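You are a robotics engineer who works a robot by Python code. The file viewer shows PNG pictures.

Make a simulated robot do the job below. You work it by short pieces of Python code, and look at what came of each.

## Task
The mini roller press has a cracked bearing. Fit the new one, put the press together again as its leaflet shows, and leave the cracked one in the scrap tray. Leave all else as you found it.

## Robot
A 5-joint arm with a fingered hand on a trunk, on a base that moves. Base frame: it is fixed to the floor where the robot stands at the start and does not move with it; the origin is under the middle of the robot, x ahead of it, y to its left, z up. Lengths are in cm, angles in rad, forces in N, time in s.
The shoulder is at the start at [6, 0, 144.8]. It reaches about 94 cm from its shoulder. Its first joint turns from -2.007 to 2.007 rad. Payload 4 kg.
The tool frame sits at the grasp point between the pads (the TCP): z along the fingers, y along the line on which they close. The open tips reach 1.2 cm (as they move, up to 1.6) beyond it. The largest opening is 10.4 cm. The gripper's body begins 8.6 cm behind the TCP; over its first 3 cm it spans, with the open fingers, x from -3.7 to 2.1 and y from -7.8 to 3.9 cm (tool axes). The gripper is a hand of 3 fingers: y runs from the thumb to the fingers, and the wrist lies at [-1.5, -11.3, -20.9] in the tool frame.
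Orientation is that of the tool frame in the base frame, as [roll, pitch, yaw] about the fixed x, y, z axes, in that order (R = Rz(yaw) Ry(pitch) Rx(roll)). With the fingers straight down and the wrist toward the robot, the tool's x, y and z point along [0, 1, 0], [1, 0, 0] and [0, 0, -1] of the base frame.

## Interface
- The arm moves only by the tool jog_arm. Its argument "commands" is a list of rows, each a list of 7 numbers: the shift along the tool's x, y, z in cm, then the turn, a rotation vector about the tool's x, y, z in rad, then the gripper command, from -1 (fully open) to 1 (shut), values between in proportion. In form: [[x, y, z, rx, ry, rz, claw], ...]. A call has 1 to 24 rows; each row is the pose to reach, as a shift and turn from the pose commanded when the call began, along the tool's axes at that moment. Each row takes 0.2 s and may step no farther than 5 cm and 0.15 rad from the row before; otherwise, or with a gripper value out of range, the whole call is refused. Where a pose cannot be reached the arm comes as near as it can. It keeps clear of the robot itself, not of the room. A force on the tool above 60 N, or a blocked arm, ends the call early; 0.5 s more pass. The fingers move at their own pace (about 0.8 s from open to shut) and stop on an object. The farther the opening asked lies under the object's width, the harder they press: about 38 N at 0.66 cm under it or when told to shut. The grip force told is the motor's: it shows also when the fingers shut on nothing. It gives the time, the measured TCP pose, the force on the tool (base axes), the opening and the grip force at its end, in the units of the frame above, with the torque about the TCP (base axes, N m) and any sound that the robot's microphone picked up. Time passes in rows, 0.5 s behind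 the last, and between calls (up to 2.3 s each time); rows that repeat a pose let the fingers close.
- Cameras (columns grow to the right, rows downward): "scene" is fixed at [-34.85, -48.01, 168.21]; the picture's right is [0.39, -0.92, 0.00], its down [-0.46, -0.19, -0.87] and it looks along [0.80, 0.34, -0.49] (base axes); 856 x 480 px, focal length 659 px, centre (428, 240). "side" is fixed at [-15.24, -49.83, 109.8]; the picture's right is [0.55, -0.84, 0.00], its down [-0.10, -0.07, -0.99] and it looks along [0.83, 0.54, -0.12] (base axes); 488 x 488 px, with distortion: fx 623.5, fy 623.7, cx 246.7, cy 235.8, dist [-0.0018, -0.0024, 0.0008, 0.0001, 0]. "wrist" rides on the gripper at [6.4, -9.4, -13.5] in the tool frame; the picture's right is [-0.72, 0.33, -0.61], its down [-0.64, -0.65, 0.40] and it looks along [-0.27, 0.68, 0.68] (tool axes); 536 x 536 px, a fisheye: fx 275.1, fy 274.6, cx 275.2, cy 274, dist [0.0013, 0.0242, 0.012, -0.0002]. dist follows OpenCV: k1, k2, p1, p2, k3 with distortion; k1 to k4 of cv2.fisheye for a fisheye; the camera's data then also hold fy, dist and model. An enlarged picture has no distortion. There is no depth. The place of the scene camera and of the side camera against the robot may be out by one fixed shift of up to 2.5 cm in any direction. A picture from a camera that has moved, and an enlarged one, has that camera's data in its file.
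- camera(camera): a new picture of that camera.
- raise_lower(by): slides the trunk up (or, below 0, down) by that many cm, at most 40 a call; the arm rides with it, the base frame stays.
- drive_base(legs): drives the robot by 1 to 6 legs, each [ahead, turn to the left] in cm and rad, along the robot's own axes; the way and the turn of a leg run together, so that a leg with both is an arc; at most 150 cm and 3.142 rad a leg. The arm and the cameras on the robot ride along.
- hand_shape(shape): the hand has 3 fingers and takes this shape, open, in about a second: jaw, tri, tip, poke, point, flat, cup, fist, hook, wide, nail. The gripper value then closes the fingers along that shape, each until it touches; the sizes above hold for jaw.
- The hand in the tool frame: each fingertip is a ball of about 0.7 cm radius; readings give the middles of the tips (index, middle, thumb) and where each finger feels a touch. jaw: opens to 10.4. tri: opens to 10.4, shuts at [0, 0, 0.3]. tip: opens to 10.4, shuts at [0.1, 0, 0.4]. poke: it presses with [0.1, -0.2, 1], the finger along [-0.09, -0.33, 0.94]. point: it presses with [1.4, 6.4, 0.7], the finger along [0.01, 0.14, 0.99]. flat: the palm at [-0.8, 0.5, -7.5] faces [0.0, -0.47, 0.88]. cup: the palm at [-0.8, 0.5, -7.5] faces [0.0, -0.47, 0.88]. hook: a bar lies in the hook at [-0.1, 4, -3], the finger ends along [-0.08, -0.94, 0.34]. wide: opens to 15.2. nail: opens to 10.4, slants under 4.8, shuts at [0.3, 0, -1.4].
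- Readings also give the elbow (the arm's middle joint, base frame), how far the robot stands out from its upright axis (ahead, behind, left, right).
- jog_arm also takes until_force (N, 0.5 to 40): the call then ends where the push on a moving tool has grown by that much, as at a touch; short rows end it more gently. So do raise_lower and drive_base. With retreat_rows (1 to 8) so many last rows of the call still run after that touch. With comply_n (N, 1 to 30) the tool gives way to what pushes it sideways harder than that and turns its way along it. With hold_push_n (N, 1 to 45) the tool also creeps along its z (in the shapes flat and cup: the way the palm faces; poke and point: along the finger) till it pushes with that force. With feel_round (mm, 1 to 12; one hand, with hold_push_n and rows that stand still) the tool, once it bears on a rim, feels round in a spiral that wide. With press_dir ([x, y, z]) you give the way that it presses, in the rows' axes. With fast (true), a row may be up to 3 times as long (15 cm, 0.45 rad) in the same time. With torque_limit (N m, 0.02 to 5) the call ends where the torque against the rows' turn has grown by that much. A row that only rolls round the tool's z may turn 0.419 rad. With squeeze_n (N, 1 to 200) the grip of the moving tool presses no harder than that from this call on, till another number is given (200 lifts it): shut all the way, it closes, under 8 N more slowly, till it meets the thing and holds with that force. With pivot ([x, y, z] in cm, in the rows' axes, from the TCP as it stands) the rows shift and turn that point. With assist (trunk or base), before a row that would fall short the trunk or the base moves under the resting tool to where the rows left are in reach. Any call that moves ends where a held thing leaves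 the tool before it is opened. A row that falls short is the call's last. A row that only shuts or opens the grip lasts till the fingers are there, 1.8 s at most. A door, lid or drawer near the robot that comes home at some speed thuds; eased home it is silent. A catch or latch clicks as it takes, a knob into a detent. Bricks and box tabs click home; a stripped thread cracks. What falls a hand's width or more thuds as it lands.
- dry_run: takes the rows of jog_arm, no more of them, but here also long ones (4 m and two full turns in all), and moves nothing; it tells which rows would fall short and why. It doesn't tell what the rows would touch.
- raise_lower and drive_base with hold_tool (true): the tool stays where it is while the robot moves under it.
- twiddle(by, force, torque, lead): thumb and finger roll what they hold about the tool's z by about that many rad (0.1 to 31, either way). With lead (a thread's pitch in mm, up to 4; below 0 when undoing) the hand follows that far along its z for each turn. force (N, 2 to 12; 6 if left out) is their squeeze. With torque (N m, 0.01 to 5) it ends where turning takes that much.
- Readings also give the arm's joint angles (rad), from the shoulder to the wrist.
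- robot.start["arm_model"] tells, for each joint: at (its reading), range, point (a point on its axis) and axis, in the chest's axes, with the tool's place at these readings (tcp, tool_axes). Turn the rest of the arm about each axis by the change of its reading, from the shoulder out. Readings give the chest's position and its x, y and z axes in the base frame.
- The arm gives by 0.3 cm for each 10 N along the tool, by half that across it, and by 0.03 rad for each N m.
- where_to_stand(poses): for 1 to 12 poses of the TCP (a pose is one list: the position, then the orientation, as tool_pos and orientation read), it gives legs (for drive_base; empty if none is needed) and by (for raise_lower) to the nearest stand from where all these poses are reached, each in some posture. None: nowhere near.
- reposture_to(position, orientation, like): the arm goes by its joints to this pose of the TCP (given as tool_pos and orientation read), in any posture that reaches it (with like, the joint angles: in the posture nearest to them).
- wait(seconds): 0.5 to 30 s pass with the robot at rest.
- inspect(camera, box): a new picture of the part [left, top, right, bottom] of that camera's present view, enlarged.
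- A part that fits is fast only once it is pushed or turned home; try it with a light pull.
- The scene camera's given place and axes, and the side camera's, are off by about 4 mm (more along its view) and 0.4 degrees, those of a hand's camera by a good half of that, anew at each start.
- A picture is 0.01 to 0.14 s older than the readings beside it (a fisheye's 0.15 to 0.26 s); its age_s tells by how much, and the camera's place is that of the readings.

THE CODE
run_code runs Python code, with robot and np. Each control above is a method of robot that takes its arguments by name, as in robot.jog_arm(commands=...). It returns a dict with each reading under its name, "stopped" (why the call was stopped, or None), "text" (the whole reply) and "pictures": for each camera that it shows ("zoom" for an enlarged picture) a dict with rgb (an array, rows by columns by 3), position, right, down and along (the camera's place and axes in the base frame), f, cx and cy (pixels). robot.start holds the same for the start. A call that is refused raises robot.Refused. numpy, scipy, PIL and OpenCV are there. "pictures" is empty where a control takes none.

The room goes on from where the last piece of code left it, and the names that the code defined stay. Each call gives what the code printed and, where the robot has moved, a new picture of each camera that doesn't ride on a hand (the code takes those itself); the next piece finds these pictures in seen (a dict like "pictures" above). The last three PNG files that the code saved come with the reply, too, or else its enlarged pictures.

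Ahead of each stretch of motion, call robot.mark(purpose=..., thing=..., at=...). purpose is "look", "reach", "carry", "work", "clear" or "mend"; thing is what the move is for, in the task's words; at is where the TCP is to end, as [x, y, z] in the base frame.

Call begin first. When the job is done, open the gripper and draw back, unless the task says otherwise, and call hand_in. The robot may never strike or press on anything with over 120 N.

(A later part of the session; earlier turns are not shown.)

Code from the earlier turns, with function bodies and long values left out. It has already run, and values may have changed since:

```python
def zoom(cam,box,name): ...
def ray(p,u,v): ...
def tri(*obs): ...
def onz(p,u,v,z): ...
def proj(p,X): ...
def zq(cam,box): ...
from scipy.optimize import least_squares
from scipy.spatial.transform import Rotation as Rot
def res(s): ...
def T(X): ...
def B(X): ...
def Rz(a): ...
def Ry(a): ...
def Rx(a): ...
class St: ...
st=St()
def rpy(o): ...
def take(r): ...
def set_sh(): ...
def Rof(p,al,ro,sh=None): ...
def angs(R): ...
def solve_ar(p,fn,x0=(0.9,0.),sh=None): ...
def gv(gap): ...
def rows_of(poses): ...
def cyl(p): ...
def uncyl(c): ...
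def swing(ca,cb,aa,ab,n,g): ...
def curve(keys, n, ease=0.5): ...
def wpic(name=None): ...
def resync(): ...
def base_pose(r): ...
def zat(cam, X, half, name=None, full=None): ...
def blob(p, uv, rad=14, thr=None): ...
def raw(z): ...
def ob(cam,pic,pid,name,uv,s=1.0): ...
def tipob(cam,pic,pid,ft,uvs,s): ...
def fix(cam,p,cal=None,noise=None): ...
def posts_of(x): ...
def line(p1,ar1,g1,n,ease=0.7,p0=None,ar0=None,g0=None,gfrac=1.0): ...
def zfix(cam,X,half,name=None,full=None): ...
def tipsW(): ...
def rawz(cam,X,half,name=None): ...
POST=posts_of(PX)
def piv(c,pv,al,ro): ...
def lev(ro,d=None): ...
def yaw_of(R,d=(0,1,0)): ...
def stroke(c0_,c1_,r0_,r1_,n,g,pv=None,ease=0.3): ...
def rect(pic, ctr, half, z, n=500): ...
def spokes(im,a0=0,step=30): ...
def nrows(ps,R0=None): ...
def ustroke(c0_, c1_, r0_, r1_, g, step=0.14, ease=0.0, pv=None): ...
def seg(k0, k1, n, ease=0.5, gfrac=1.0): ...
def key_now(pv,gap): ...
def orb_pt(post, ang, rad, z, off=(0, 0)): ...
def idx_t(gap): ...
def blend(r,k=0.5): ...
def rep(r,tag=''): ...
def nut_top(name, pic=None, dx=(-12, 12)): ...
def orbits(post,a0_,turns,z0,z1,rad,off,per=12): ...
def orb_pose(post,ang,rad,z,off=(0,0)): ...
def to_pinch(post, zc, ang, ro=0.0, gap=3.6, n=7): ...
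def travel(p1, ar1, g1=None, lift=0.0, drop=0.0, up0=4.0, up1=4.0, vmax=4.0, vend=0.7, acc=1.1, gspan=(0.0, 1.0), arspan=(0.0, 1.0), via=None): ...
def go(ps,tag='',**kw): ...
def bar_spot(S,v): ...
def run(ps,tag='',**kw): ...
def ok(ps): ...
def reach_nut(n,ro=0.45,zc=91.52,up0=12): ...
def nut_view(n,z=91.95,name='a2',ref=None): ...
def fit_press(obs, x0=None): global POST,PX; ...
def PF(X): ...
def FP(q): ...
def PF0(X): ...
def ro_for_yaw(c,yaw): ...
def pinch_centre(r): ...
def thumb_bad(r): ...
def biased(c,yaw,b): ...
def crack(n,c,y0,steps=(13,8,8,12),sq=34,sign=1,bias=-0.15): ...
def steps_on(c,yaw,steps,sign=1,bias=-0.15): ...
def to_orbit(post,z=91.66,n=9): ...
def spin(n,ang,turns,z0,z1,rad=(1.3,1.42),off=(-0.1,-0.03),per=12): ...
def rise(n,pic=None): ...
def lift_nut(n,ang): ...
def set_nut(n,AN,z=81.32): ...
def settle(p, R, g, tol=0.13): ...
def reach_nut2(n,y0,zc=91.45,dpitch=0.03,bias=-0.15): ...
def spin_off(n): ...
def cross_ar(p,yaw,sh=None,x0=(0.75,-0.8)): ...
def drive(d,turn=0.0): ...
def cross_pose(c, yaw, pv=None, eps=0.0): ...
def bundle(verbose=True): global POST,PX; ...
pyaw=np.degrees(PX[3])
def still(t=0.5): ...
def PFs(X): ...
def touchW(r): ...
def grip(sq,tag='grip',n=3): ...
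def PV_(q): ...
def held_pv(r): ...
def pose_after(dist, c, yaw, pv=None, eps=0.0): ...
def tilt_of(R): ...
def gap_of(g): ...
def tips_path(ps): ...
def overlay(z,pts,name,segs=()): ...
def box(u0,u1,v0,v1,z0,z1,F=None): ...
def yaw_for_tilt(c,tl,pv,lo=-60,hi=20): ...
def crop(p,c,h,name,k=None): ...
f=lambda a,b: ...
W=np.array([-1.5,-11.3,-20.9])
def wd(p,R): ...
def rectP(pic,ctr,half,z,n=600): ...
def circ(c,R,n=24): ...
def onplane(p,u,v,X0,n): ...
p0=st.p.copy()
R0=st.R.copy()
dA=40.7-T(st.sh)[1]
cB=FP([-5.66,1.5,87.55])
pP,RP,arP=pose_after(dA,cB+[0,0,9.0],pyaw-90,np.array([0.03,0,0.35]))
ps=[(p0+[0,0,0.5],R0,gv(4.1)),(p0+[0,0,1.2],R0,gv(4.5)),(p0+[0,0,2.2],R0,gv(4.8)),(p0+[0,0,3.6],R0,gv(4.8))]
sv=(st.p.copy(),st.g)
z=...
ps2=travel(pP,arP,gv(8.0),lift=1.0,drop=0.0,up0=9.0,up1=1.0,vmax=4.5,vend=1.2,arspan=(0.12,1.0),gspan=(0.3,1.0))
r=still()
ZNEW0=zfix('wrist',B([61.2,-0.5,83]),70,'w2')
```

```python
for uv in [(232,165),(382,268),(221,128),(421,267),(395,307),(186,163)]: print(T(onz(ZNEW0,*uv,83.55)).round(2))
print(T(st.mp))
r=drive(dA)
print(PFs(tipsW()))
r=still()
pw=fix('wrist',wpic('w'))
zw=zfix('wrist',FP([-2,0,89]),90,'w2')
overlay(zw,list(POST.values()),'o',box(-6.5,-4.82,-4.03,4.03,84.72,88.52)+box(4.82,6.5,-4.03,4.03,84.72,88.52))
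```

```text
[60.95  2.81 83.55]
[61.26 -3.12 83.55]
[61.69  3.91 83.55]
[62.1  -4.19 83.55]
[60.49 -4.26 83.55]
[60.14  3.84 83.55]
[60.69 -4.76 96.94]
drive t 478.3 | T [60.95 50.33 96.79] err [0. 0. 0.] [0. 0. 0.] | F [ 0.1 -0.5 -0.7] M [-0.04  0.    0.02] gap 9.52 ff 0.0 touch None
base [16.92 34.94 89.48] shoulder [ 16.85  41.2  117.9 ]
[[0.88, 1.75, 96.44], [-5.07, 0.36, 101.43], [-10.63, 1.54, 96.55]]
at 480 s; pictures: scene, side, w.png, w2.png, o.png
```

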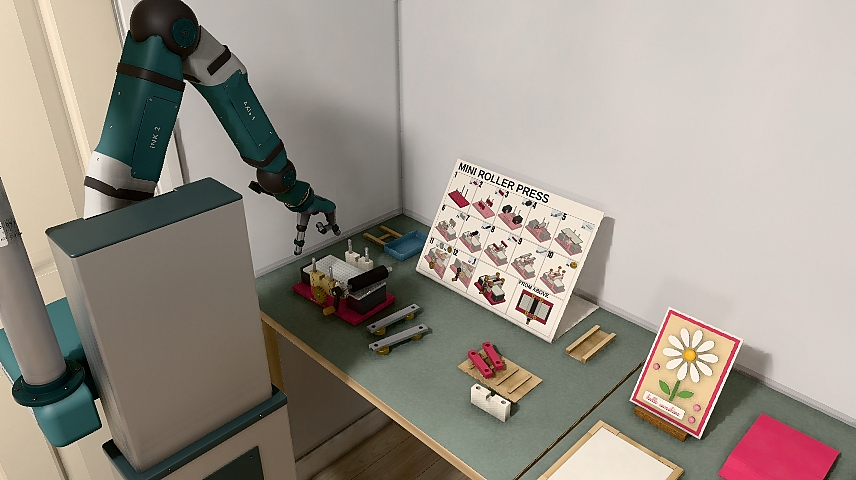

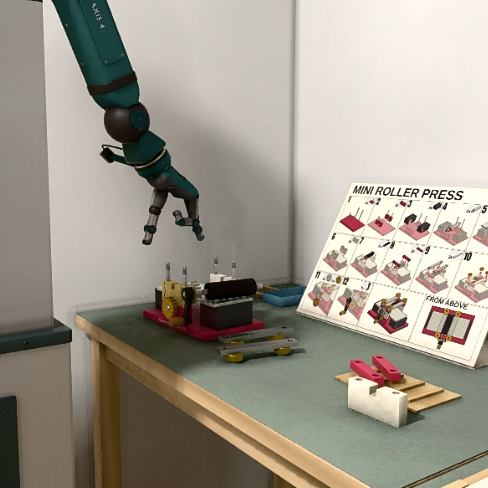

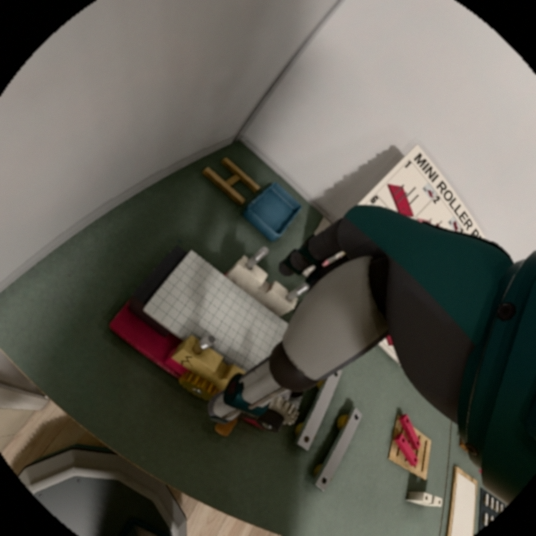

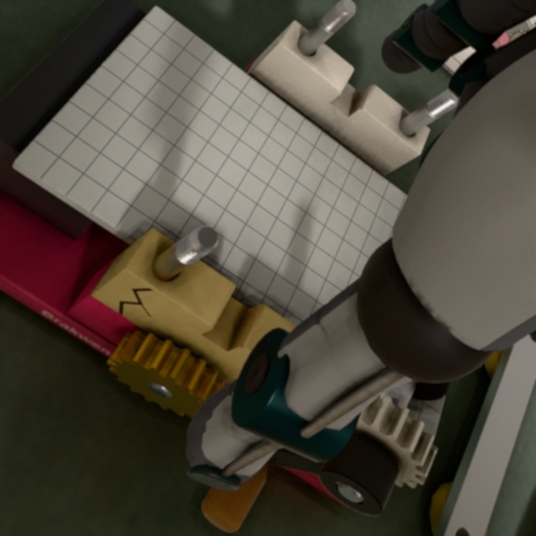

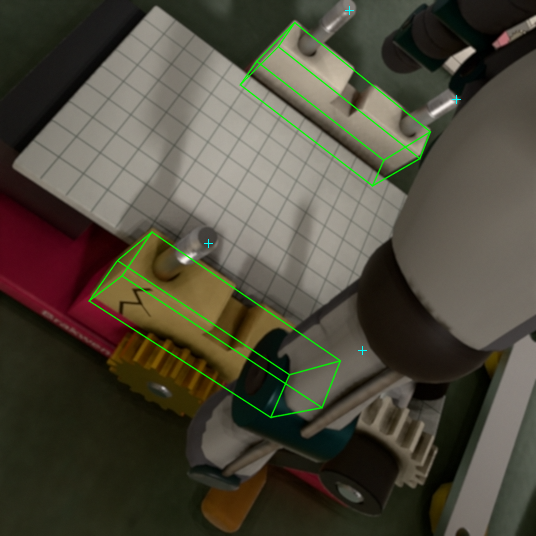

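```python
zs=zfix('side',FP([0,-1,87]),62,'s1')
overlay(zs,list(POST.values()),'s1',box(-6.5,-4.82,-4.03,4.03,84.72,88.52))
zt=zfix('scene',B([90,55.5,81]),28,'t1')
zt2=zfix('wrist',B([90,55.5,81]),45,'t2')
```

```text
at 483 s; pictures: s1.png, t1.png, t2.png
```

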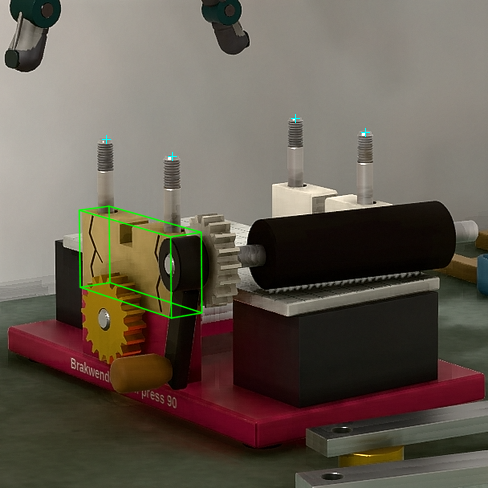

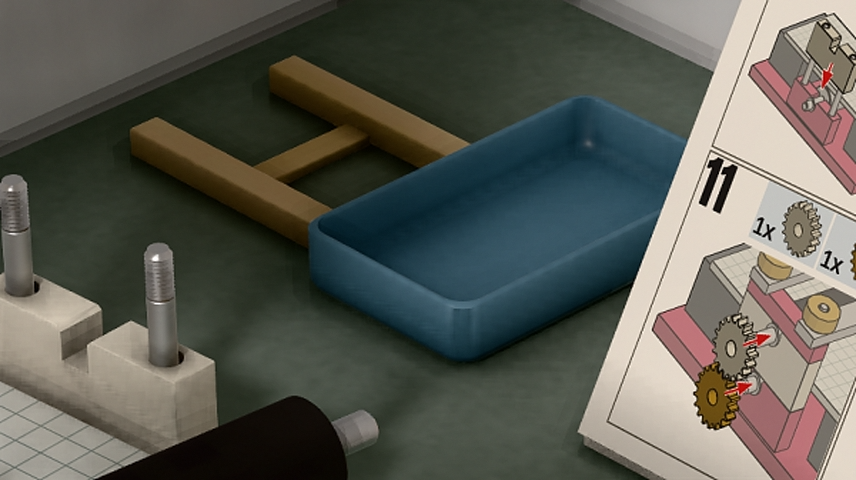

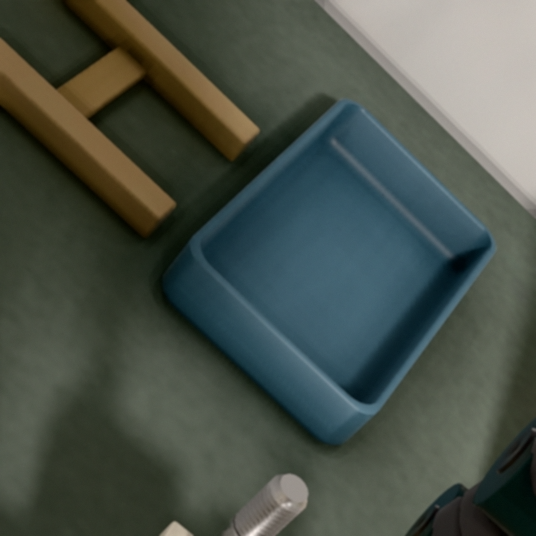

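```python
for a,b in [((308,222),(190,243)),((460,306),(372,413)),((585,94),(348,97))]:
    X,e=tri((zt,*a),(zt2,*b));print(T(X).round(2),e)
for uv in [(190,243),(372,413),(348,97),(497,243)]: print(T(onz(zt2,*uv,82.0)).round(2))
print('leaflet corner',T(onz(zt,580,433,80.3)).round(2))
zl=zfix('scene',B([90,30,92]),100,'t1')
zl2=zfix('side',B([90,30,92]),110,'t2')
```

```text
[87.07 57.97 81.9 ] [0.058, 0.058]
[86.71 50.65 82.1 ] [0.102, 0.102]
[99.11 57.81 81.82] [0.044, 0.044]
[87.04 57.96 82.  ]
[86.99 50.63 82.  ]
[98.9 57.8 82. ]
[98.85 50.55 82.  ]
leaflet corner [86.02 44.81 80.3 ]
at 485 s; pictures: t1.png, t2.png
```

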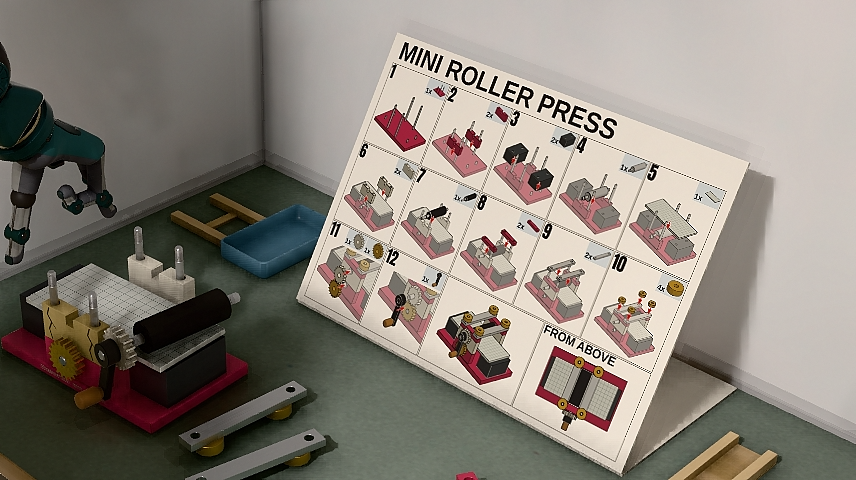

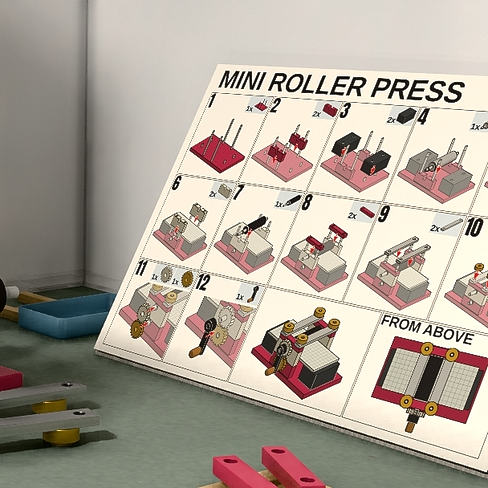

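```python
PVT=np.array([0.02,-0.03,0.36])
cB=FP([-5.66,1.55,87.62])
pB,RB,arB=cross_pose(cB,pyaw-90,PVT);print(T(pB),arB,tilt_of(RB))
pm=pB+[0,0,3.0]
ps=line(pm,arB,gv(3.1),6,ease=0.4,gfrac=0.85)
r=run(ps,'approach')
r=still();print(PFs(tipsW()),r['fingertips'])
zs=zfix('side',FP([-5.6,0,90]),45,'s1')
zw=zfix('wrist',FP([-5.6,1,88]),70,'w2')
overlay(zw,list(POST.values()),'o',box(-6.5,-4.82,-4.03,4.03,84.72,88.52))
```

```text
[60.04 50.25 87.98] [0.92 0.13] -4.36549796939316
approach t 489.6 | T [59.93 50.28 91.01] err [-0.1   0.03  0.03] [ 3.  2. -3.] | F [-0.9 -0.8 -0.7] M [-0.01 -0.    0.  ] gap 3.16 ff 0.0 touch None
[[-3.54, 1.62, 90.61], [-6.12, 0.36, 95.65], [-8.23, 1.55, 90.66]] [[0.04, 2.18, 0.41], [-0.83, -0.4, -4.71], [-0.04, -2.51, 0.36]]
at 490 s; pictures: scene, side, s1.png, w2.png, o.png
```

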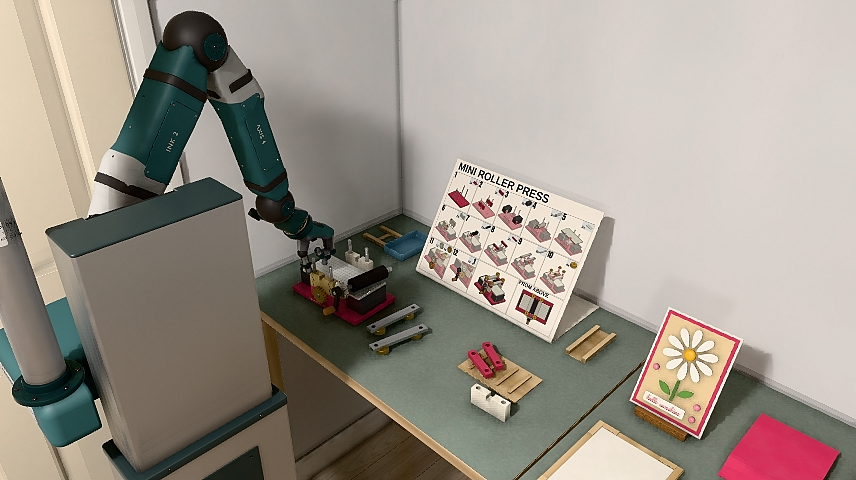

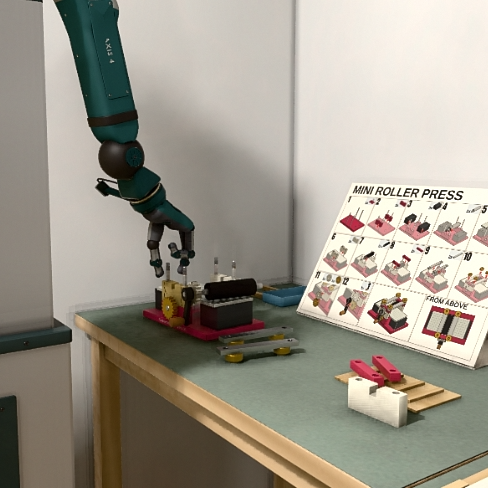

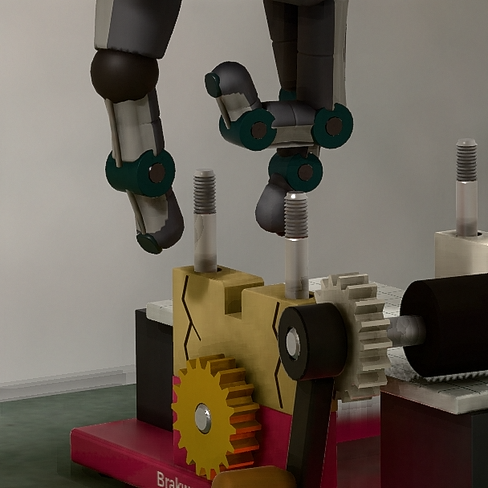

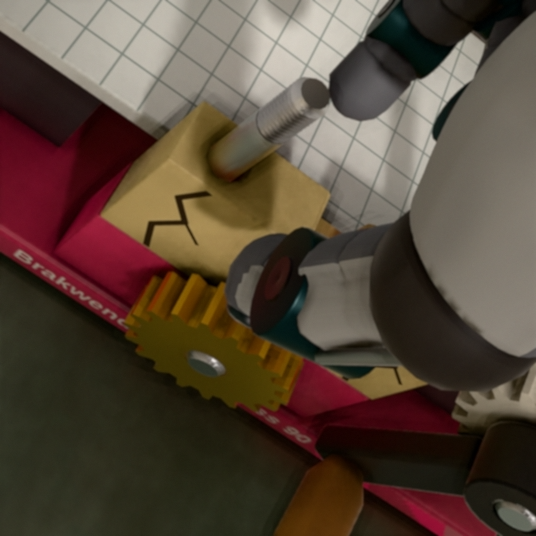

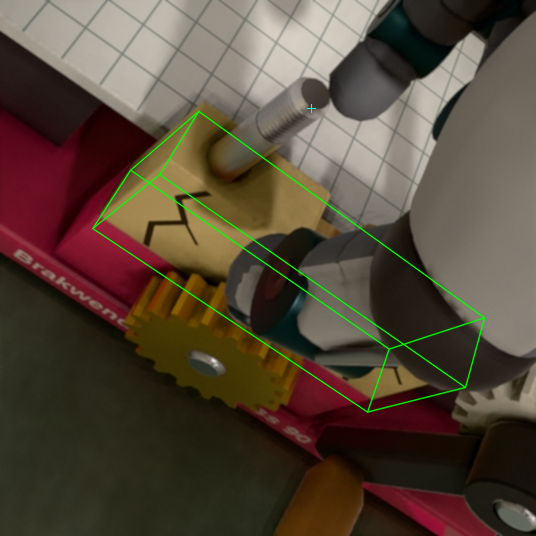

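```python
d1=PF(onz(zw,315,93,92.02))-PF(POST['NL']);d2=PF(onz(zw,205,100,88.52))-np.array([-4.82,4.03,88.52]);print(d1.round(2),d2.round(2))
off=(d1+d2)/2;off[2]=0
ft=np.array(st.r['fingertips']);PVT=np.array([0.0,-0.1,0.37])
cB=FP(np.array([-5.66,1.55,87.62])+off)
pB,RB,arB=cross_pose(cB,pyaw-90,PVT)
ps=line(pB,arB,gv(2.8),5,ease=0.5)
r=run(ps,'down',until_force=3)
print(PFs(tipsW()),touchW(r))
if not r['stopped']:
    r=grip(10);print(PFs(tipsW()),touchW(r))
    r=grip(16);print(PFs(tipsW()),touchW(r),r['fingertips'])
    r=still();print(T(r['mean force']),T(r['wrist_torque']))
    zw0=zfix('wrist',FP([-5.6,1,88]),70,'w2');zs=zfix('side',FP([-5.6,0,89]),45,'s1')
```

```text
[0.32 0.06 0.  ] [0.31 0.   0.  ]
down t 491.9 | T [60.45 50.37 87.94] err [ 0.03  0.04 -0.05] [ 3.  2. -3.] | F [ 0.5  0.7 -0.1] M [ 0.01 -0.04  0.01] gap 3.02 ff 0.0 touch None
[[-3.14, 1.69, 87.46], [-5.6, 0.4, 92.57], [-7.44, 1.68, 87.68]] []
grip t 493.8 | T [60.42 50.36 87.92] err [-0.01  0.01 -0.04] [ 1.  3. -1.] | F [-0.2 -0.3  0.2] M [ 0.01  0.03 -0.02] gap 1.34 ff 9.9 touch [[0.17, 0.44, 0.24], None, [-0.08, -1.13, 0.3]]
[[-4.27, 1.7, 87.61], [-5.58, 0.29, 92.89], [-6.84, 1.59, 87.69]] [[-4.8, 1.78, 87.69], None, [-6.37, 1.53, 87.62]]
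grip t 494.5 | T [60.44 50.15 87.98] err [ 0.01 -0.2   0.04] [ 4.  1. -3.] | F [-0.3 -0.9  0.2] M [-0.06  0.01 -0.23] gap 1.18 ff 15.7 touch [[0.91, 0.45, 0.34], None, [0.31, -1.12, 0.31]]
[[-4.41, 2.44, 87.65], [-5.59, 0.04, 93.62], [-6.82, 1.66, 87.73]] [[-4.78, 2.31, 87.71], None, [-6.35, 1.72, 87.7]] [[1.03, 0.82, 0.41], [-0.87, -0.37, -5.73], [0.25, -1.59, 0.28]]
[ 0.37 -2.62  0.21] [ 0.03  0.   -0.02]
at 495 s; pictures: scene, side, w2.png, s1.png
```

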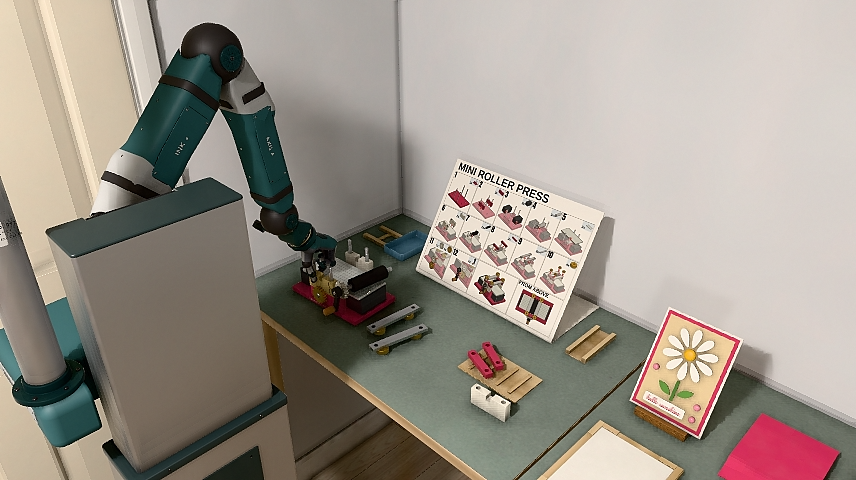

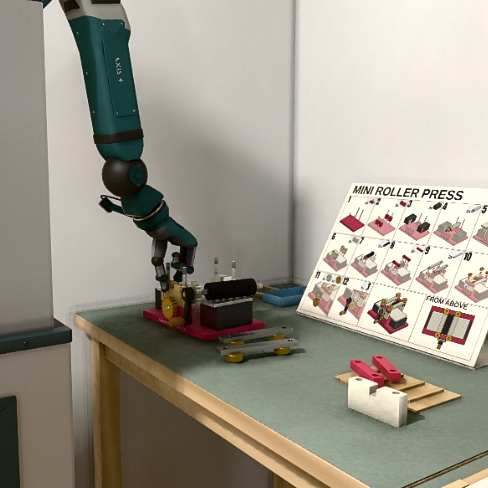

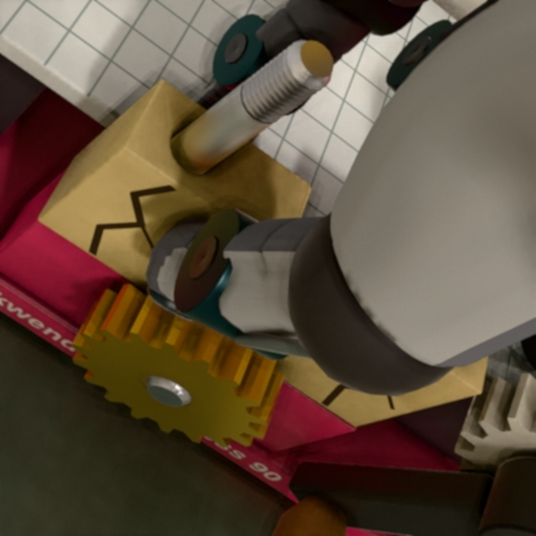

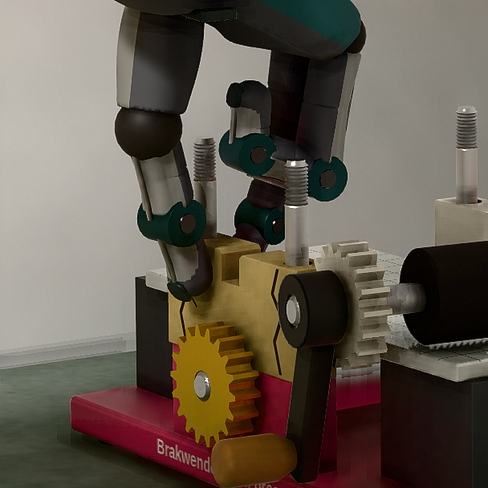

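```python
print(st.r['text'])
print(PFs(tipsW()),touchW(st.r))
for nm,uv,X in [('NL tip',(314,59),POST['NL'])]:
    print(proj(zw0,X))
X,e=tri((zw,315,93),(zw0,314,59));print(PF(X).round(2),e)
X,e=tri((zw,205,100),(zw0,162,80));print(PF(X).round(2),e)
X,e=tri((zw,103,212),(zw0,40,218));print(PF(X).round(2),e)
```

```text
clock: 495.0
tool_pos: [74.72, 24.3, 87.99]
orientation: [-3.139, -0.082, 1.249]
contact_force: [1.2, 4.9, 0.1]
mean force: [-0.62, -2.57, 0.21]
wrist_torque: [0.03, -0.01, -0.02]
finger_gap: 1.14
finger_force: 16.7
shape: tip
fingertips: [[0.46, 0.92, 0.42], [-0.92, -0.27, -5.93], [0.03, -1.61, 0.25]]
touch: [[0.52, 0.53, 0.33], -, [0.09, -1.07, 0.32]]
joint angles: [1.4, 0.635, 0.0, 2.334, 0.0, -0.475, 0.134]
elbow: [53.65, 27.1, 143.12]
trunk travel left (down, up): [-69.2, 29.8]
robot x, y, heading: [28.62, 26.17, 1.183]
stands out: [28.6, 28.6, 32.6, 47.9]
chest position: [28.57, 26.36, 117.91]
chest axes: [[0.3762, 0.9265, -0.0001], [-0.9265, 0.3762, 0.0], [0.0, 0.0001, 1.0]]
[[-4.31, 1.92, 87.61], [-5.49, 0.03, 93.83], [-6.84, 1.49, 87.75]] [[-4.7, 1.98, 87.7], None, [-6.3, 1.55, 87.68]]
[[323.1   83.41]]
[-4.77  2.89 91.37] [0.098, 0.098]
[-2.85  3.76 86.  ] [0.16, 0.16]
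[-2.75  3.16 77.47] [0.143, 0.143]
at 495 s; pictures: none, as the robot has not moved
```

```python
robot.mark(purpose='mend',thing='cracked bearing',at=[float(x) for x in st.p+PV_([-0.2,0,0])])
st.p=st.p+0.5*(st.mp-st.p)
p0=st.p+PV_([-0.2,0.05,0]);R0=st.R.copy()
r=run([(p0,R0,1.0),(p0,R0,1.0)],'ease',squeeze_n=9)
print(PFs(tipsW()),touchW(r),r['fingertips'])
r=still();print(T(r['mean force']),T(r['contact_force']),T(r['wrist_torque']),r['fingertips'],r['finger_force'],touchW(r))
zw0=zfix('wrist',FP([-5.6,1,88]),70,'w2')
```

```text
ease t 495.9 | T [60.28 50.44 88.01] err [0.05 0.18 0.03] [ 5. -1.  3.] | F [2.8 0.7 0.8] M [ 0.03 -0.01  0.04] gap 1.08 ff 9.4 touch [[0.13, 0.59, 0.35], None, [0.01, -0.96, 0.32]]
[[-4.35, 1.79, 87.57], [-5.64, 0.27, 93.84], [-6.88, 1.68, 87.76]] [[-4.78, 1.84, 87.67], None, [-6.33, 1.72, 87.69]] [[0.07, 1.02, 0.45], [-0.92, -0.27, -5.93], [-0.02, -1.51, 0.25]]
[1.61 0.85 0.15] [2.19 0.98 0.7 ] [ 0.06 -0.03  0.05] [[0.07, 1.02, 0.45], [-0.92, -0.27, -5.93], [-0.02, -1.51, 0.25]] 9.0 [[-4.79, 1.8, 87.61], None, [-6.42, 1.74, 87.68]]
at 496 s; pictures: scene, side, w2.png
```

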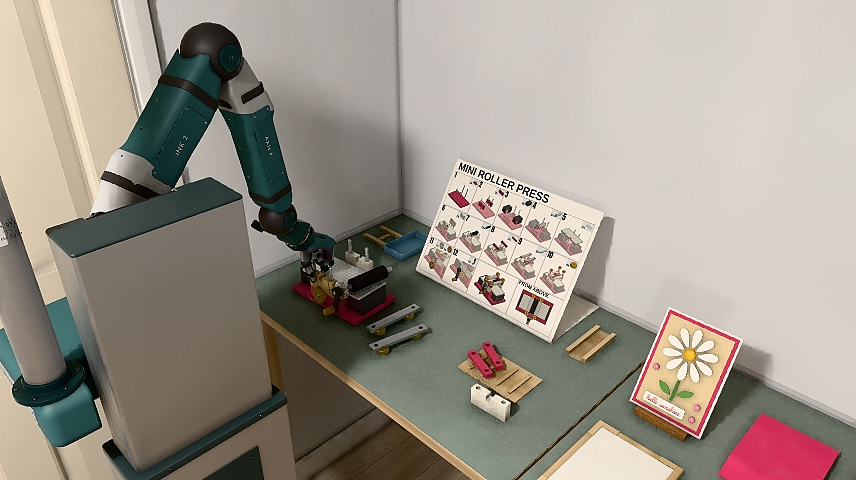

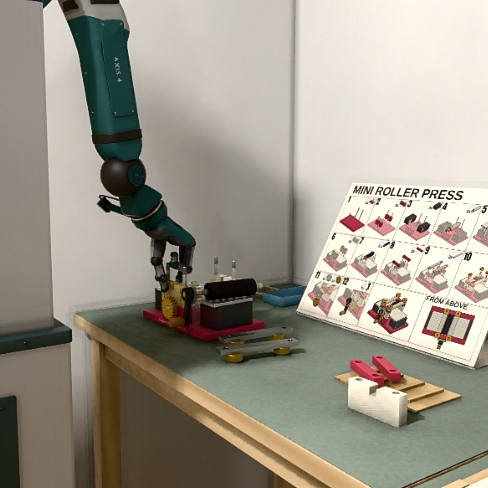

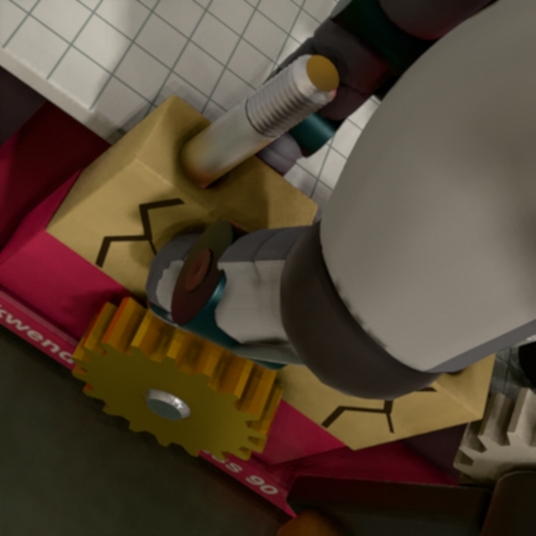

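```python
OLD_GRIP=(st.mp.copy(),st.mR.copy(),np.array(st.r['fingertips']),st.sh.copy(),angs(st.R)[1:])
robot.mark(purpose='carry',thing='cracked bearing',at=[float(x) for x in B([90.5,55,83.3])])
p0=st.p.copy();R0=st.R.copy();sh_=PV_([0.08,0.03,0])
ps=[(p0+[0,0,h]+sh_*min(1,h/0.5),R0,1.0) for h in (0.2,0.5,0.9,1.4,1.9,2.4,2.9,3.4,3.9)]
r=run(ps,'lift',until_force=3.5)
print(PFs(tipsW()),touchW(r),r['fingertips'])
r=still();print(T(r['mean force']),T(r['wrist_torque']))
zs=zfix('side',FP([-5.6,0,90]),45,'s1')
overlay(zs,list(POST.values()),'s1',box(-6.5,-4.82,-4.03,4.03,84.72+3.9,88.52+3.9))
```

```text
lift t 498.5 | T [60.29 50.49 91.95] err [-0.03  0.12  0.06] [ 4. -2.  2.] | F [ 1.2 -0.7 -1.8] M [ 0.02 -0.01  0.08] gap 1.08 ff 8.7 touch [[0.12, 0.57, 0.39], None, [-0.01, -1.09, 0.35]]
[[-4.34, 1.83, 91.51], [-5.63, 0.32, 97.78], [-6.87, 1.73, 91.7]] [[-4.79, 1.88, 91.57], None, [-6.45, 1.75, 91.6]] [[0.07, 1.02, 0.45], [-0.92, -0.27, -5.93], [-0.02, -1.51, 0.25]]
[ 1.01 -0.5  -1.52] [-0.02 -0.01  0.08]
at 499 s; pictures: scene, side, s1.png
```

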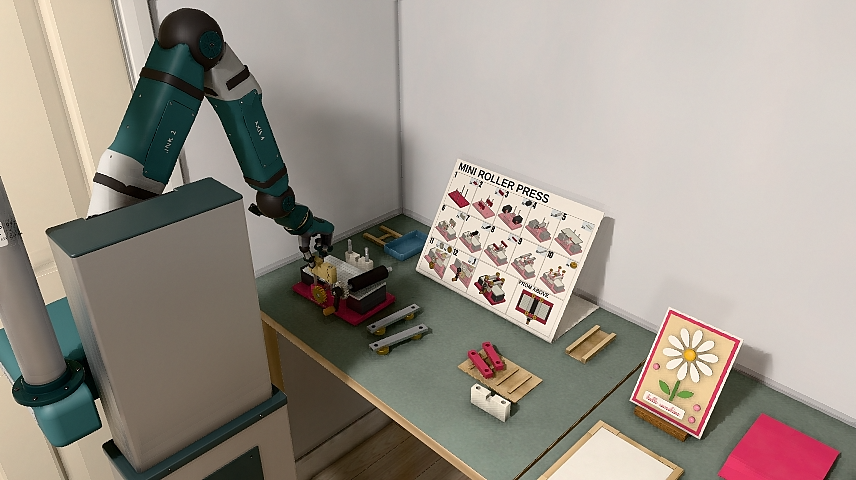

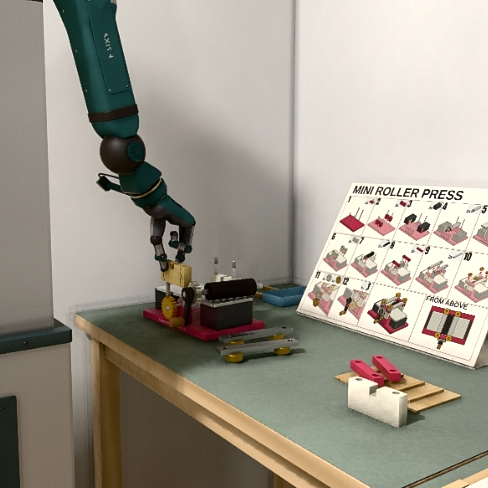

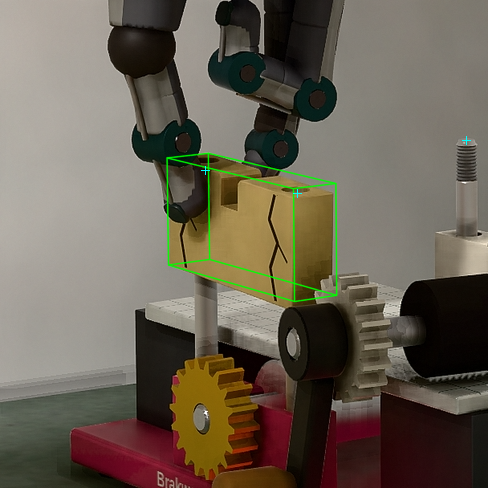

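```python
p0=st.p.copy();R0=st.R.copy();sh_=PV_([0.05,-0.03,0])
ps=[(p0+[0,0,h]+sh_*min(1,h/0.5),R0,1.0) for h in (0.4,0.9,1.4,1.9,2.4,2.9,3.4,3.9,4.4,4.9,5.3)]
r=run(ps,'lift',until_force=3.5)
print(PFs(tipsW()),touchW(r),r['fingertips'])
r=still();print(T(r['mean force']),T(r['wrist_torque']))
dz=st.mp[2]-OLD_GRIP[0][2];print(dz)
zs=zfix('side',FP([-5.6,0,95]),35,'s1')
overlay(zs,list(POST.values()),'s1',box(-6.5,-4.82,-4.03,4.03,84.72+dz,88.52+dz))
zc=zfix('scene',FP([-5.6,0,95]),28,'s2')
overlay(zc,list(POST.values()),'s2',box(-6.5,-4.82,-4.03,4.03,84.72+dz,88.52+dz))
zw=zfix('wrist',FP([-5.6,0,94.5]),80,'w2')
overlay(zw,list(POST.values()),'o',box(-6.5,-4.82,-4.03,4.03,84.72+dz,88.52+dz))
```

```text
lift t 501.7 | T [60.35 50.44 97.14] err [-0.    0.01 -0.11] [ 2. -1. -1.] | F [-0.1  0.6 -0.6] M [0.04 0.01 0.02] gap 1.09 ff 8.9 touch [[0.13, 0.62, 0.41], None, [0.12, -1.02, 0.32]]
[[-4.29, 1.78, 96.7], [-5.58, 0.26, 102.97], [-6.88, 1.88, 96.8]] [[-4.69, 1.83, 96.74], None, [-6.33, 1.82, 96.83]] [[0.07, 1.02, 0.45], [-0.92, -0.27, -5.93], [0.18, -1.57, 0.36]]
[-0.04  0.17 -0.52] [ 0.03  0.   -0.02]
9.129999999999995
at 502 s; pictures: scene, side, s2.png, w2.png, o.png
```

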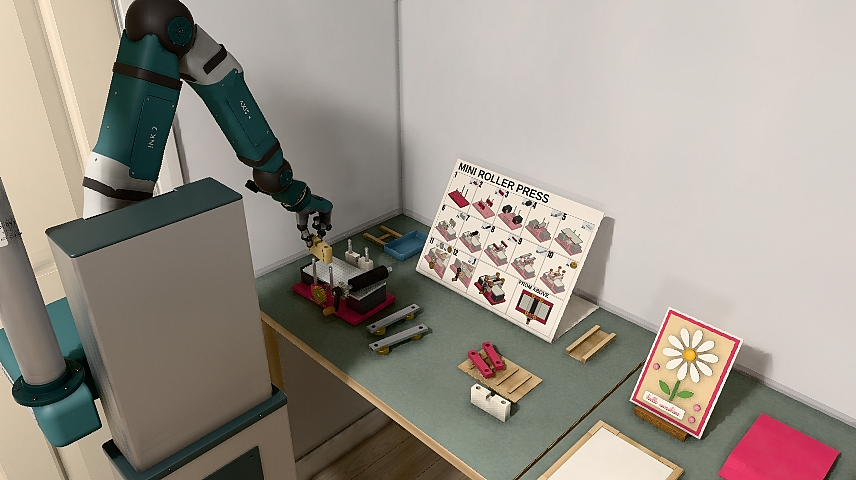

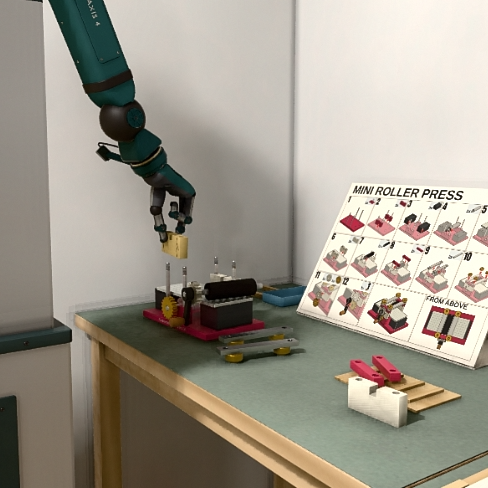

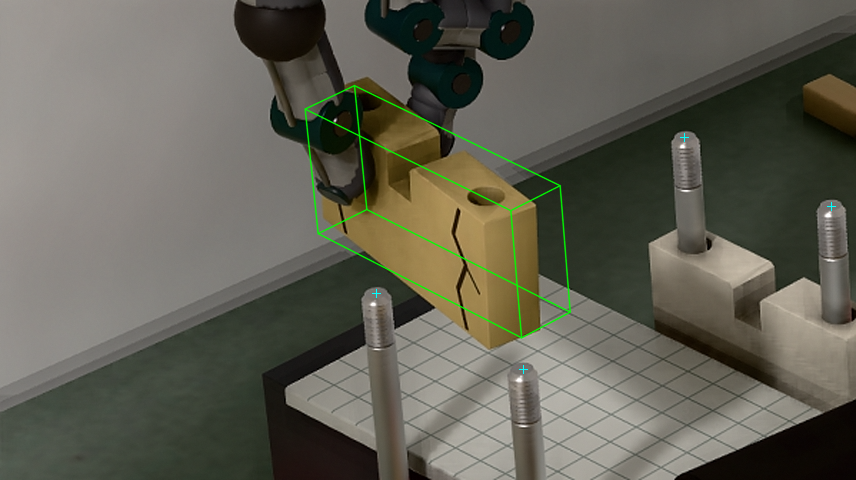

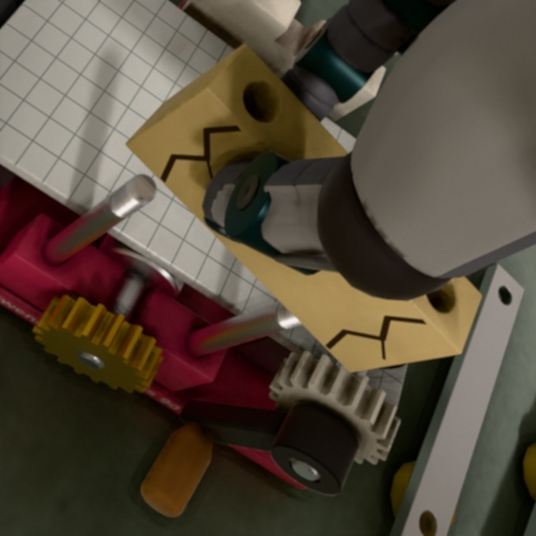

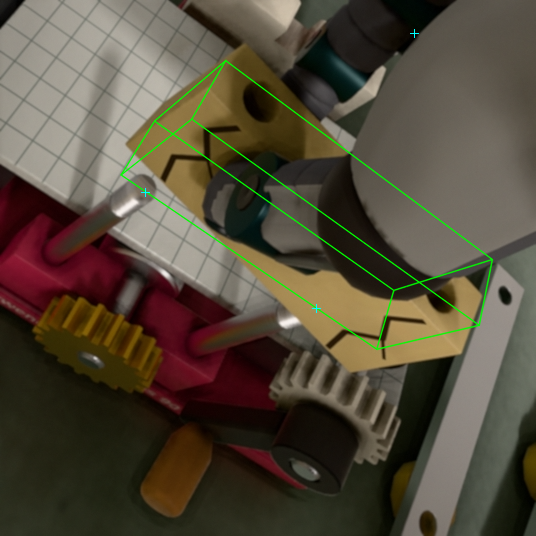

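```python
def fit_box(obs,c0,R0,dims,free_dims=False):
    # obs: (pic,(su,sv,sz),uv,sigma); returns centre, R (columns: thickness, length, up)
    def pts(x):
        d=np.array(dims)+(x[6:9] if free_dims else 0)
        return c0+x[:3],Rot.from_rotvec(x[3:6]).as_matrix()@R0,d
    def f(x):
        c,R,d=pts(x)
        return np.concatenate([(proj(p,c+R@(np.array(s)*d/2))[0]-uv)/sg for p,s,uv,sg in obs])
    o=least_squares(f,np.zeros(9 if free_dims else 6));c,R,d=pts(o.x)
    RP=np.array([PV_(e) for e in np.eye(3)]).T
    print('centre',PF(c).round(2),'rot(u,v,z) deg',np.degrees(Rot.from_matrix(RP.T@R).as_rotvec()).round(1),'dims',d.round(2),'res',(o.fun).round(1))
    return c,R
RPm=np.array([PV_(e) for e in np.eye(3)]).T
obs=[(zc,(-1,-1,1),(485,222),2),(zc,(1,-1,1),(535,204),2),(zc,(-1,-1,-1),(488,349),2),(zc,(1,1,1),(365,77),2),
     (zw,(1,1,1),(246,44),5),(zw,(-1,1,-1),(126,143),5),(zw,(-1,-1,-1),(355,374),5),(zw,(-1,-1,1),(464,355),5),(zw,(1,-1,1),(482,293),5)]
cO,RO=fit_box(obs,FP([-5.66,0,95.7]),RPm,(1.65,8.05,3.8),True)
cO,RO=fit_box(obs,FP([-5.66,0,95.7]),RPm,(1.62,8.02,3.8))
cT=st.mR.T@(cO-st.mp);RT_=st.mR.T@RO;print(cT.round(2),RT_.round(2))
DB=np.array([1.62,8.02,3.8])
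def corners(c,R,d=DB): return np.array([c+R@(np.array([a,b,e])*d/2) for a in (-1,1) for b in (-1,1) for e in (-1,1)])
def place(ar,ctr=(91.9,54.25),floor=80.25):
    p=B([ctr[0],ctr[1],84.])
    for _ in range(10):
        R=Rof(p,*ar);K=T(corners(p+R@cT,R@RT_))
        p=p+B([ctr[0]-(K[:,0].min()+K[:,0].max())/2,ctr[1]-(K[:,1].min()+K[:,1].max())/2,floor-K[:,2].min()])
    R=Rof(p,*ar);Rb=R@RT_;K=T(corners(p+R@cT,Rb))
    return p,R,dict(wd=round(wd(p,R),1),wv=round(np.ptp(K[:,1]),2),wu=round(np.ptp(K[:,0]),2),tilt=round(np.degrees(np.arcsin(Rb[2,1])),1),lean=round(np.degrees(np.arcsin(Rb[2,0])),1),yaw=round(yaw_of(Rb,(1,0,0)),1))
for al in (0.95,1.05,1.15,1.25):
    for ro in (-0.9,-1.0,-1.1,-1.2,-1.35):
        p,R,d=place((al,ro));print(al,ro,T(p).round(1),{k:float(v) for k,v in d.items()})
```

```text
centre [-5.88  0.12 95.79] rot(u,v,z) deg [ 2.5  1.6 -9.1] dims [1.5  8.13 3.8 ] res [-0.2  0.1 -0.1  0.3  0.3 -0.3  0.8 -0.9 -1.3  0.7 -0.5  1.  -0.1 -0.2 -0.1 -0.5  0.1  0.7]
centre [-5.89  0.11 95.8 ] rot(u,v,z) deg [ 2.8  0.6 -8.3] dims [1.62 8.02 3.8 ] res [-1.1  0.6  0.7 -0.5  0.2 -0.3  1.  -1.  -0.8  1.2 -0.4  1.9 -0.4 -0.5 -0.5 -0.3 -0.  -0.1]
[-1.66 -0.59  1.2 ] [[-0.14  0.99  0.03]
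 [ 0.99  0.14  0.01]
 [ 0.    0.03 -1.  ]]
0.95 -0.9 [90.7 56.  84.2] {'wd': 65.6, 'wv': 7.3, 'wu': 7.46, 'tilt': -30.6, 'lean': -7.8, 'yaw': 44.9}
0.95 -1.0 [90.5 55.9 84.2] {'wd': 65.3, 'wv': 6.76, 'wu': 7.85, 'tilt': -33.2, 'lean': -9.7, 'yaw': 49.4}
0.95 -1.1 [90.4 55.8 84.2] {'wd': 65.0, 'wv': 6.15, 'wu': 8.17, 'tilt': -35.5, 'lean': -11.8, 'yaw': 53.7}
0.95 -1.2 [90.3 55.6 84.2] {'wd': 64.6, 'wv': 5.48, 'wu': 8.41, 'tilt': -37.5, 'lean': -14.1, 'yaw': 58.0}
0.95 -1.35 [90.1 55.4 84.1] {'wd': 64.1, 'wv': 4.38, 'wu': 8.65, 'tilt': -39.9, 'lean': -17.8, 'yaw': 64.1}
1.05 -0.9 [90.7 56.  84.1] {'wd': 67.6, 'wv': 7.28, 'wu': 7.49, 'tilt': -27.1, 'lean': -12.7, 'yaw': 45.5}
1.05 -1.0 [90.5 55.9 84.1] {'wd': 67.2, 'wv': 6.73, 'wu': 7.91, 'tilt': -29.2, 'lean': -14.3, 'yaw': 50.1}
1.05 -1.1 [90.4 55.8 84.1] {'wd': 66.9, 'wv': 6.11, 'wu': 8.26, 'tilt': -31.1, 'lean': -16.1, 'yaw': 54.7}
1.05 -1.2 [90.3 55.6 84.1] {'wd': 66.5, 'wv': 5.43, 'wu': 8.54, 'tilt': -32.7, 'lean': -18.1, 'yaw': 59.1}
1.05 -1.35 [90.1 55.4 84.1] {'wd': 66.0, 'wv': 4.32, 'wu': 8.81, 'tilt': -34.7, 'lean': -21.3, 'yaw': 65.7}
1.15 -0.9 [90.7 56.  84.1] {'wd': 69.7, 'wv': 7.27, 'wu': 7.46, 'tilt': -23.4, 'lean': -17.5, 'yaw': 46.4}
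1.15 -1.0 [90.6 55.9 84.1] {'wd': 69.3, 'wv': 6.71, 'wu': 7.91, 'tilt': -25.0, 'lean': -18.8, 'yaw': 51.2}
1.15 -1.1 [90.4 55.8 84.1] {'wd': 69.0, 'wv': 6.08, 'wu': 8.28, 'tilt': -26.5, 'lean': -20.4, 'yaw': 55.9}
1.15 -1.2 [90.3 55.6 84. ] {'wd': 68.6, 'wv': 5.4, 'wu': 8.58, 'tilt': -27.8, 'lean': -22.0, 'yaw': 60.7}
1.15 -1.35 [90.1 55.4 84. ] {'wd': 68.0, 'wv': 4.27, 'wu': 8.88, 'tilt': -29.3, 'lean': -24.7, 'yaw': 67.7}
1.25 -0.9 [90.8 56.  83.9] {'wd': 72.0, 'wv': 7.27, 'wu': 7.37, 'tilt': -19.5, 'lean': -22.2, 'yaw': 47.5}
1.25 -1.0 [90.6 55.9 83.9] {'wd': 71.6, 'wv': 6.7, 'wu': 7.84, 'tilt': -20.8, 'lean': -23.3, 'yaw': 52.5}
1.25 -1.1 [90.4 55.8 83.9] {'wd': 71.2, 'wv': 6.07, 'wu': 8.24, 'tilt': -21.9, 'lean': -24.5, 'yaw': 57.6}
1.25 -1.2 [90.3 55.6 83.9] {'wd': 70.8, 'wv': 5.37, 'wu': 8.55, 'tilt': -22.8, 'lean': -25.8, 'yaw': 62.6}
1.25 -1.35 [90.1 55.4 83.9] {'wd': 70.1, 'wv': 4.24, 'wu': 8.87, 'tilt': -23.9, 'lean': -28.0, 'yaw': 70.0}
at 502 s; pictures: none, as the robot has not moved
```

```python
print([(j.get('range')) for j in robot.start['arm_model']['joints']] if 'joints' in robot.start['arm_model'] else robot.start['arm_model'])
sh0=st.sh.copy();CAMT=np.array([6.4,-9.4,-13.5])
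for v,dzs in ((41.2,0),(30,0),(22,0),(15,0),(10,0),(15,-10),(5,-12)):
    st.sh=B([16.85,v,117.9+dzs]);best=None
    for al in np.arange(0.5,1.2,0.025):
        for ro in np.arange(-1.3,-0.5,0.025):
            p,R,d=place((al,ro))
            if d['wd']<=67.7 and d['wv']<=5.6 and abs(d['lean'])<=12:
                if best is None or abs(d['tilt'])<abs(best[2]['tilt']): best=(al,ro,d,p,R)
    if best: print(v,dzs,round(best[0],2),round(best[1],2),{k:float(x) for k,x in best[2].items()},'cam',T(best[3]+best[4]@CAMT).round(1),'wrist',T(best[3]+best[4]@W).round(1))
    else: print(v,dzs,None)
st.sh=sh0
```

```text
{'at': [-1.23988, 1.76261, 0.0, 2.23158, 0.0, -1.99666, 0.0569], 'range': [[-1.95477, 1.95477], [-0.31416, 2.70526], [0.0, 0.0], [0.03491, 2.56563], [0.0, 0.0], [-2.00713, 2.00713], [-3.00197, 3.00197]], 'point': [[6.0, -0.03, -9.99], [6.0, -0.03, 0.01], [9.25, 9.42, -1.93], [16.59, 30.81, -10.13], [14.61, 25.05, -20.41], [8.72, 7.88, -36.28], [10.79, 13.91, -39.18]], 'axis': [[0.0, 0.0002, -1.0], [-0.9458, 0.3249, 0.0001], [0.0, 0.0, 0.0], [-0.9458, 0.3249, 0.0001], [0.0, 0.0, 0.0], [-0.9458, 0.3249, 0.0001], [0.2957, 0.861, -0.4138]], 'slides': [False, False, False, False, False, False, False], 'tcp': [13.6, 27.36, -49.15], 'tool_axes': [[-0.9366, 0.3466, 0.0518], [0.3282, 0.8154, 0.4768], [0.123, 0.4636, -0.8775]]}
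41.2 0 0.9 -1.2 {'wd': 63.8, 'wv': 5.51, 'wu': 8.33, 'tilt': -39.9, 'lean': -12.0, 'yaw': 57.5} cam [75.3 55.1 93.5] wrist [ 77.5  55.5 104.2]
30 0 0.95 -1.08 {'wd': 67.7, 'wv': 5.4, 'wu': 8.54, 'tilt': -34.9, 'lean': -11.3, 'yaw': 60.6} cam [76.  54.  94.5] wrist [ 78.9  53.8 105.1]
22 0 0.75 -0.98 {'wd': 67.5, 'wv': 5.6, 'wu': 8.3, 'tilt': -39.7, 'lean': 0.2, 'yaw': 60.9} cam [74.6 52.5 91.8] wrist [ 75.8  50.9 102.6]
15 0 0.5 -0.98 {'wd': 67.6, 'wv': 5.41, 'wu': 7.85, 'tilt': -46.6, 'lean': 11.9, 'yaw': 66.1} cam [73.6 50.5 87.8] wrist [72.7 47.7 98.4]
10 0 None
15 -10 0.65 -0.93 {'wd': 67.4, 'wv': 5.5, 'wu': 8.24, 'tilt': -40.8, 'lean': 6.1, 'yaw': 63.3} cam [74.2 51.2 90.4] wrist [ 74.8  48.8 101.1]
5 -12 None
at 502 s; pictures: none, as the robot has not moved
```

```python
arT=(0.92,-1.28)
p,R,d=place(arT);Rb=R@RT_;yw=np.radians(d['yaw']);print(d)
fw=B([np.sin(yw),-np.cos(yw),0]);sd=B([np.cos(yw),np.sin(yw),0])
tgt=B([92.3,54.15,80.15])-4.01*fw+0.8*sd
def low_pose(tgt,ar):
    p=tgt+[0,0,3.5]
    for _ in range(10):
        R=Rof(p,*ar);K=corners(p+R@cT,R@RT_);p=p+tgt-K[K[:,2].argmin()]
    return p,Rof(p,*ar)
pT,RTr=low_pose(tgt,arT);print(T(tgt),T(pT),T(corners(pT+RTr@cT,RTr@RT_)).round(1))
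ps=travel(pT+[0,0,3.2],arT,1.0,lift=0.3,drop=1.5,up0=5.0,up1=14.0,vmax=3.2,vend=0.6,acc=0.7,arspan=(0.05,0.85))
for p,R,g in ps:
    K=T(corners(p+R@cT,R@RT_));print(T(p).round(1),'low',K[K[:,2].argmin()].round(1),'cam',T(p+R@CAMT).round(1))
print(ok(ps))
```

```text
{'wd': np.float64(63.9), 'wv': np.float64(4.93), 'wu': np.float64(8.51), 'tilt': np.float64(-40.4), 'lean': np.float64(-14.8), 'yaw': np.float64(60.9)}
[89.19 56.8  80.15] [89.09 57.47 84.04] [[94.4 53.9 85.8]
 [92.4 55.7 88.5]
 [88.5 55.4 80.6]
 [86.5 57.2 83.3]
 [95.1 55.3 85.4]
 [93.2 57.1 88.1]
 [89.2 56.8 80.1]
 [87.3 58.6 82.9]]
[60.4 50.5 97.9] low [60.4 44.9 94.5] cam [ 50.8  55.2 111.9]
[61.3 50.7 99. ] low [61.3 45.1 95.5] cam [ 51.6  55.4 112.9]
[63.2 51.1 99.8] low [63.3 45.5 96.4] cam [ 53.4  55.8 113.7]
[ 65.8  51.8 100.4] low [66.3 54.1 97.1] cam [ 55.5  56.4 113.9]
[ 68.3  52.4 100.6] low [66.9 54.2 97.2] cam [ 57.3  56.8 113.7]
[ 70.3  52.9 100.6] low [68.8 54.3 97.1] cam [ 58.7  57.  113.2]
[ 72.1  53.3 100.5] low [70.5 54.3 96.9] cam [ 59.8  57.  112.6]
[ 73.8  53.7 100.4] low [73.7 55.  96.6] cam [ 61.  57. 112.]
[ 75.5  54.1 100.1] low [75.3 55.1 96.3] cam [ 62.1  56.8 111.3]
[77.2 54.6 99.8] low [76.9 55.2 95.9] cam [ 63.4  56.6 110.6]
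[78.9 55.  99.3] low [78.7 55.3 95.4] cam [ 64.7  56.3 109.7]
[80.7 55.4 98.7] low [80.6 55.5 94.8] cam [ 66.2  55.9 108.8]
[82.8 55.9 97.8] low [82.7 55.7 93.8] cam [ 68.1  55.6 107.6]
[85.3 56.5 96.2] low [85.3 56.  92.3] cam [ 70.5  55.4 105.7]
[87.4 57.1 94. ] low [87.5 56.4 90.1] cam [ 72.6  55.6 103.5]
[88.6 57.4 91.7] low [88.7 56.7 87.8] cam [ 73.8  55.9 101.1]
[89.  57.5 89.8] low [89.1 56.8 85.9] cam [74.2 56.  99.2]
[89.1 57.5 88.5] low [89.2 56.8 84.6] cam [74.3 56.  98. ]
[89.1 57.5 87.8] low [89.2 56.8 83.9] cam [74.3 56.  97.3]
[89.1 57.5 87.2] low [89.2 56.8 83.4] cam [74.3 56.  96.7]
True
at 502 s; pictures: scene, side
```

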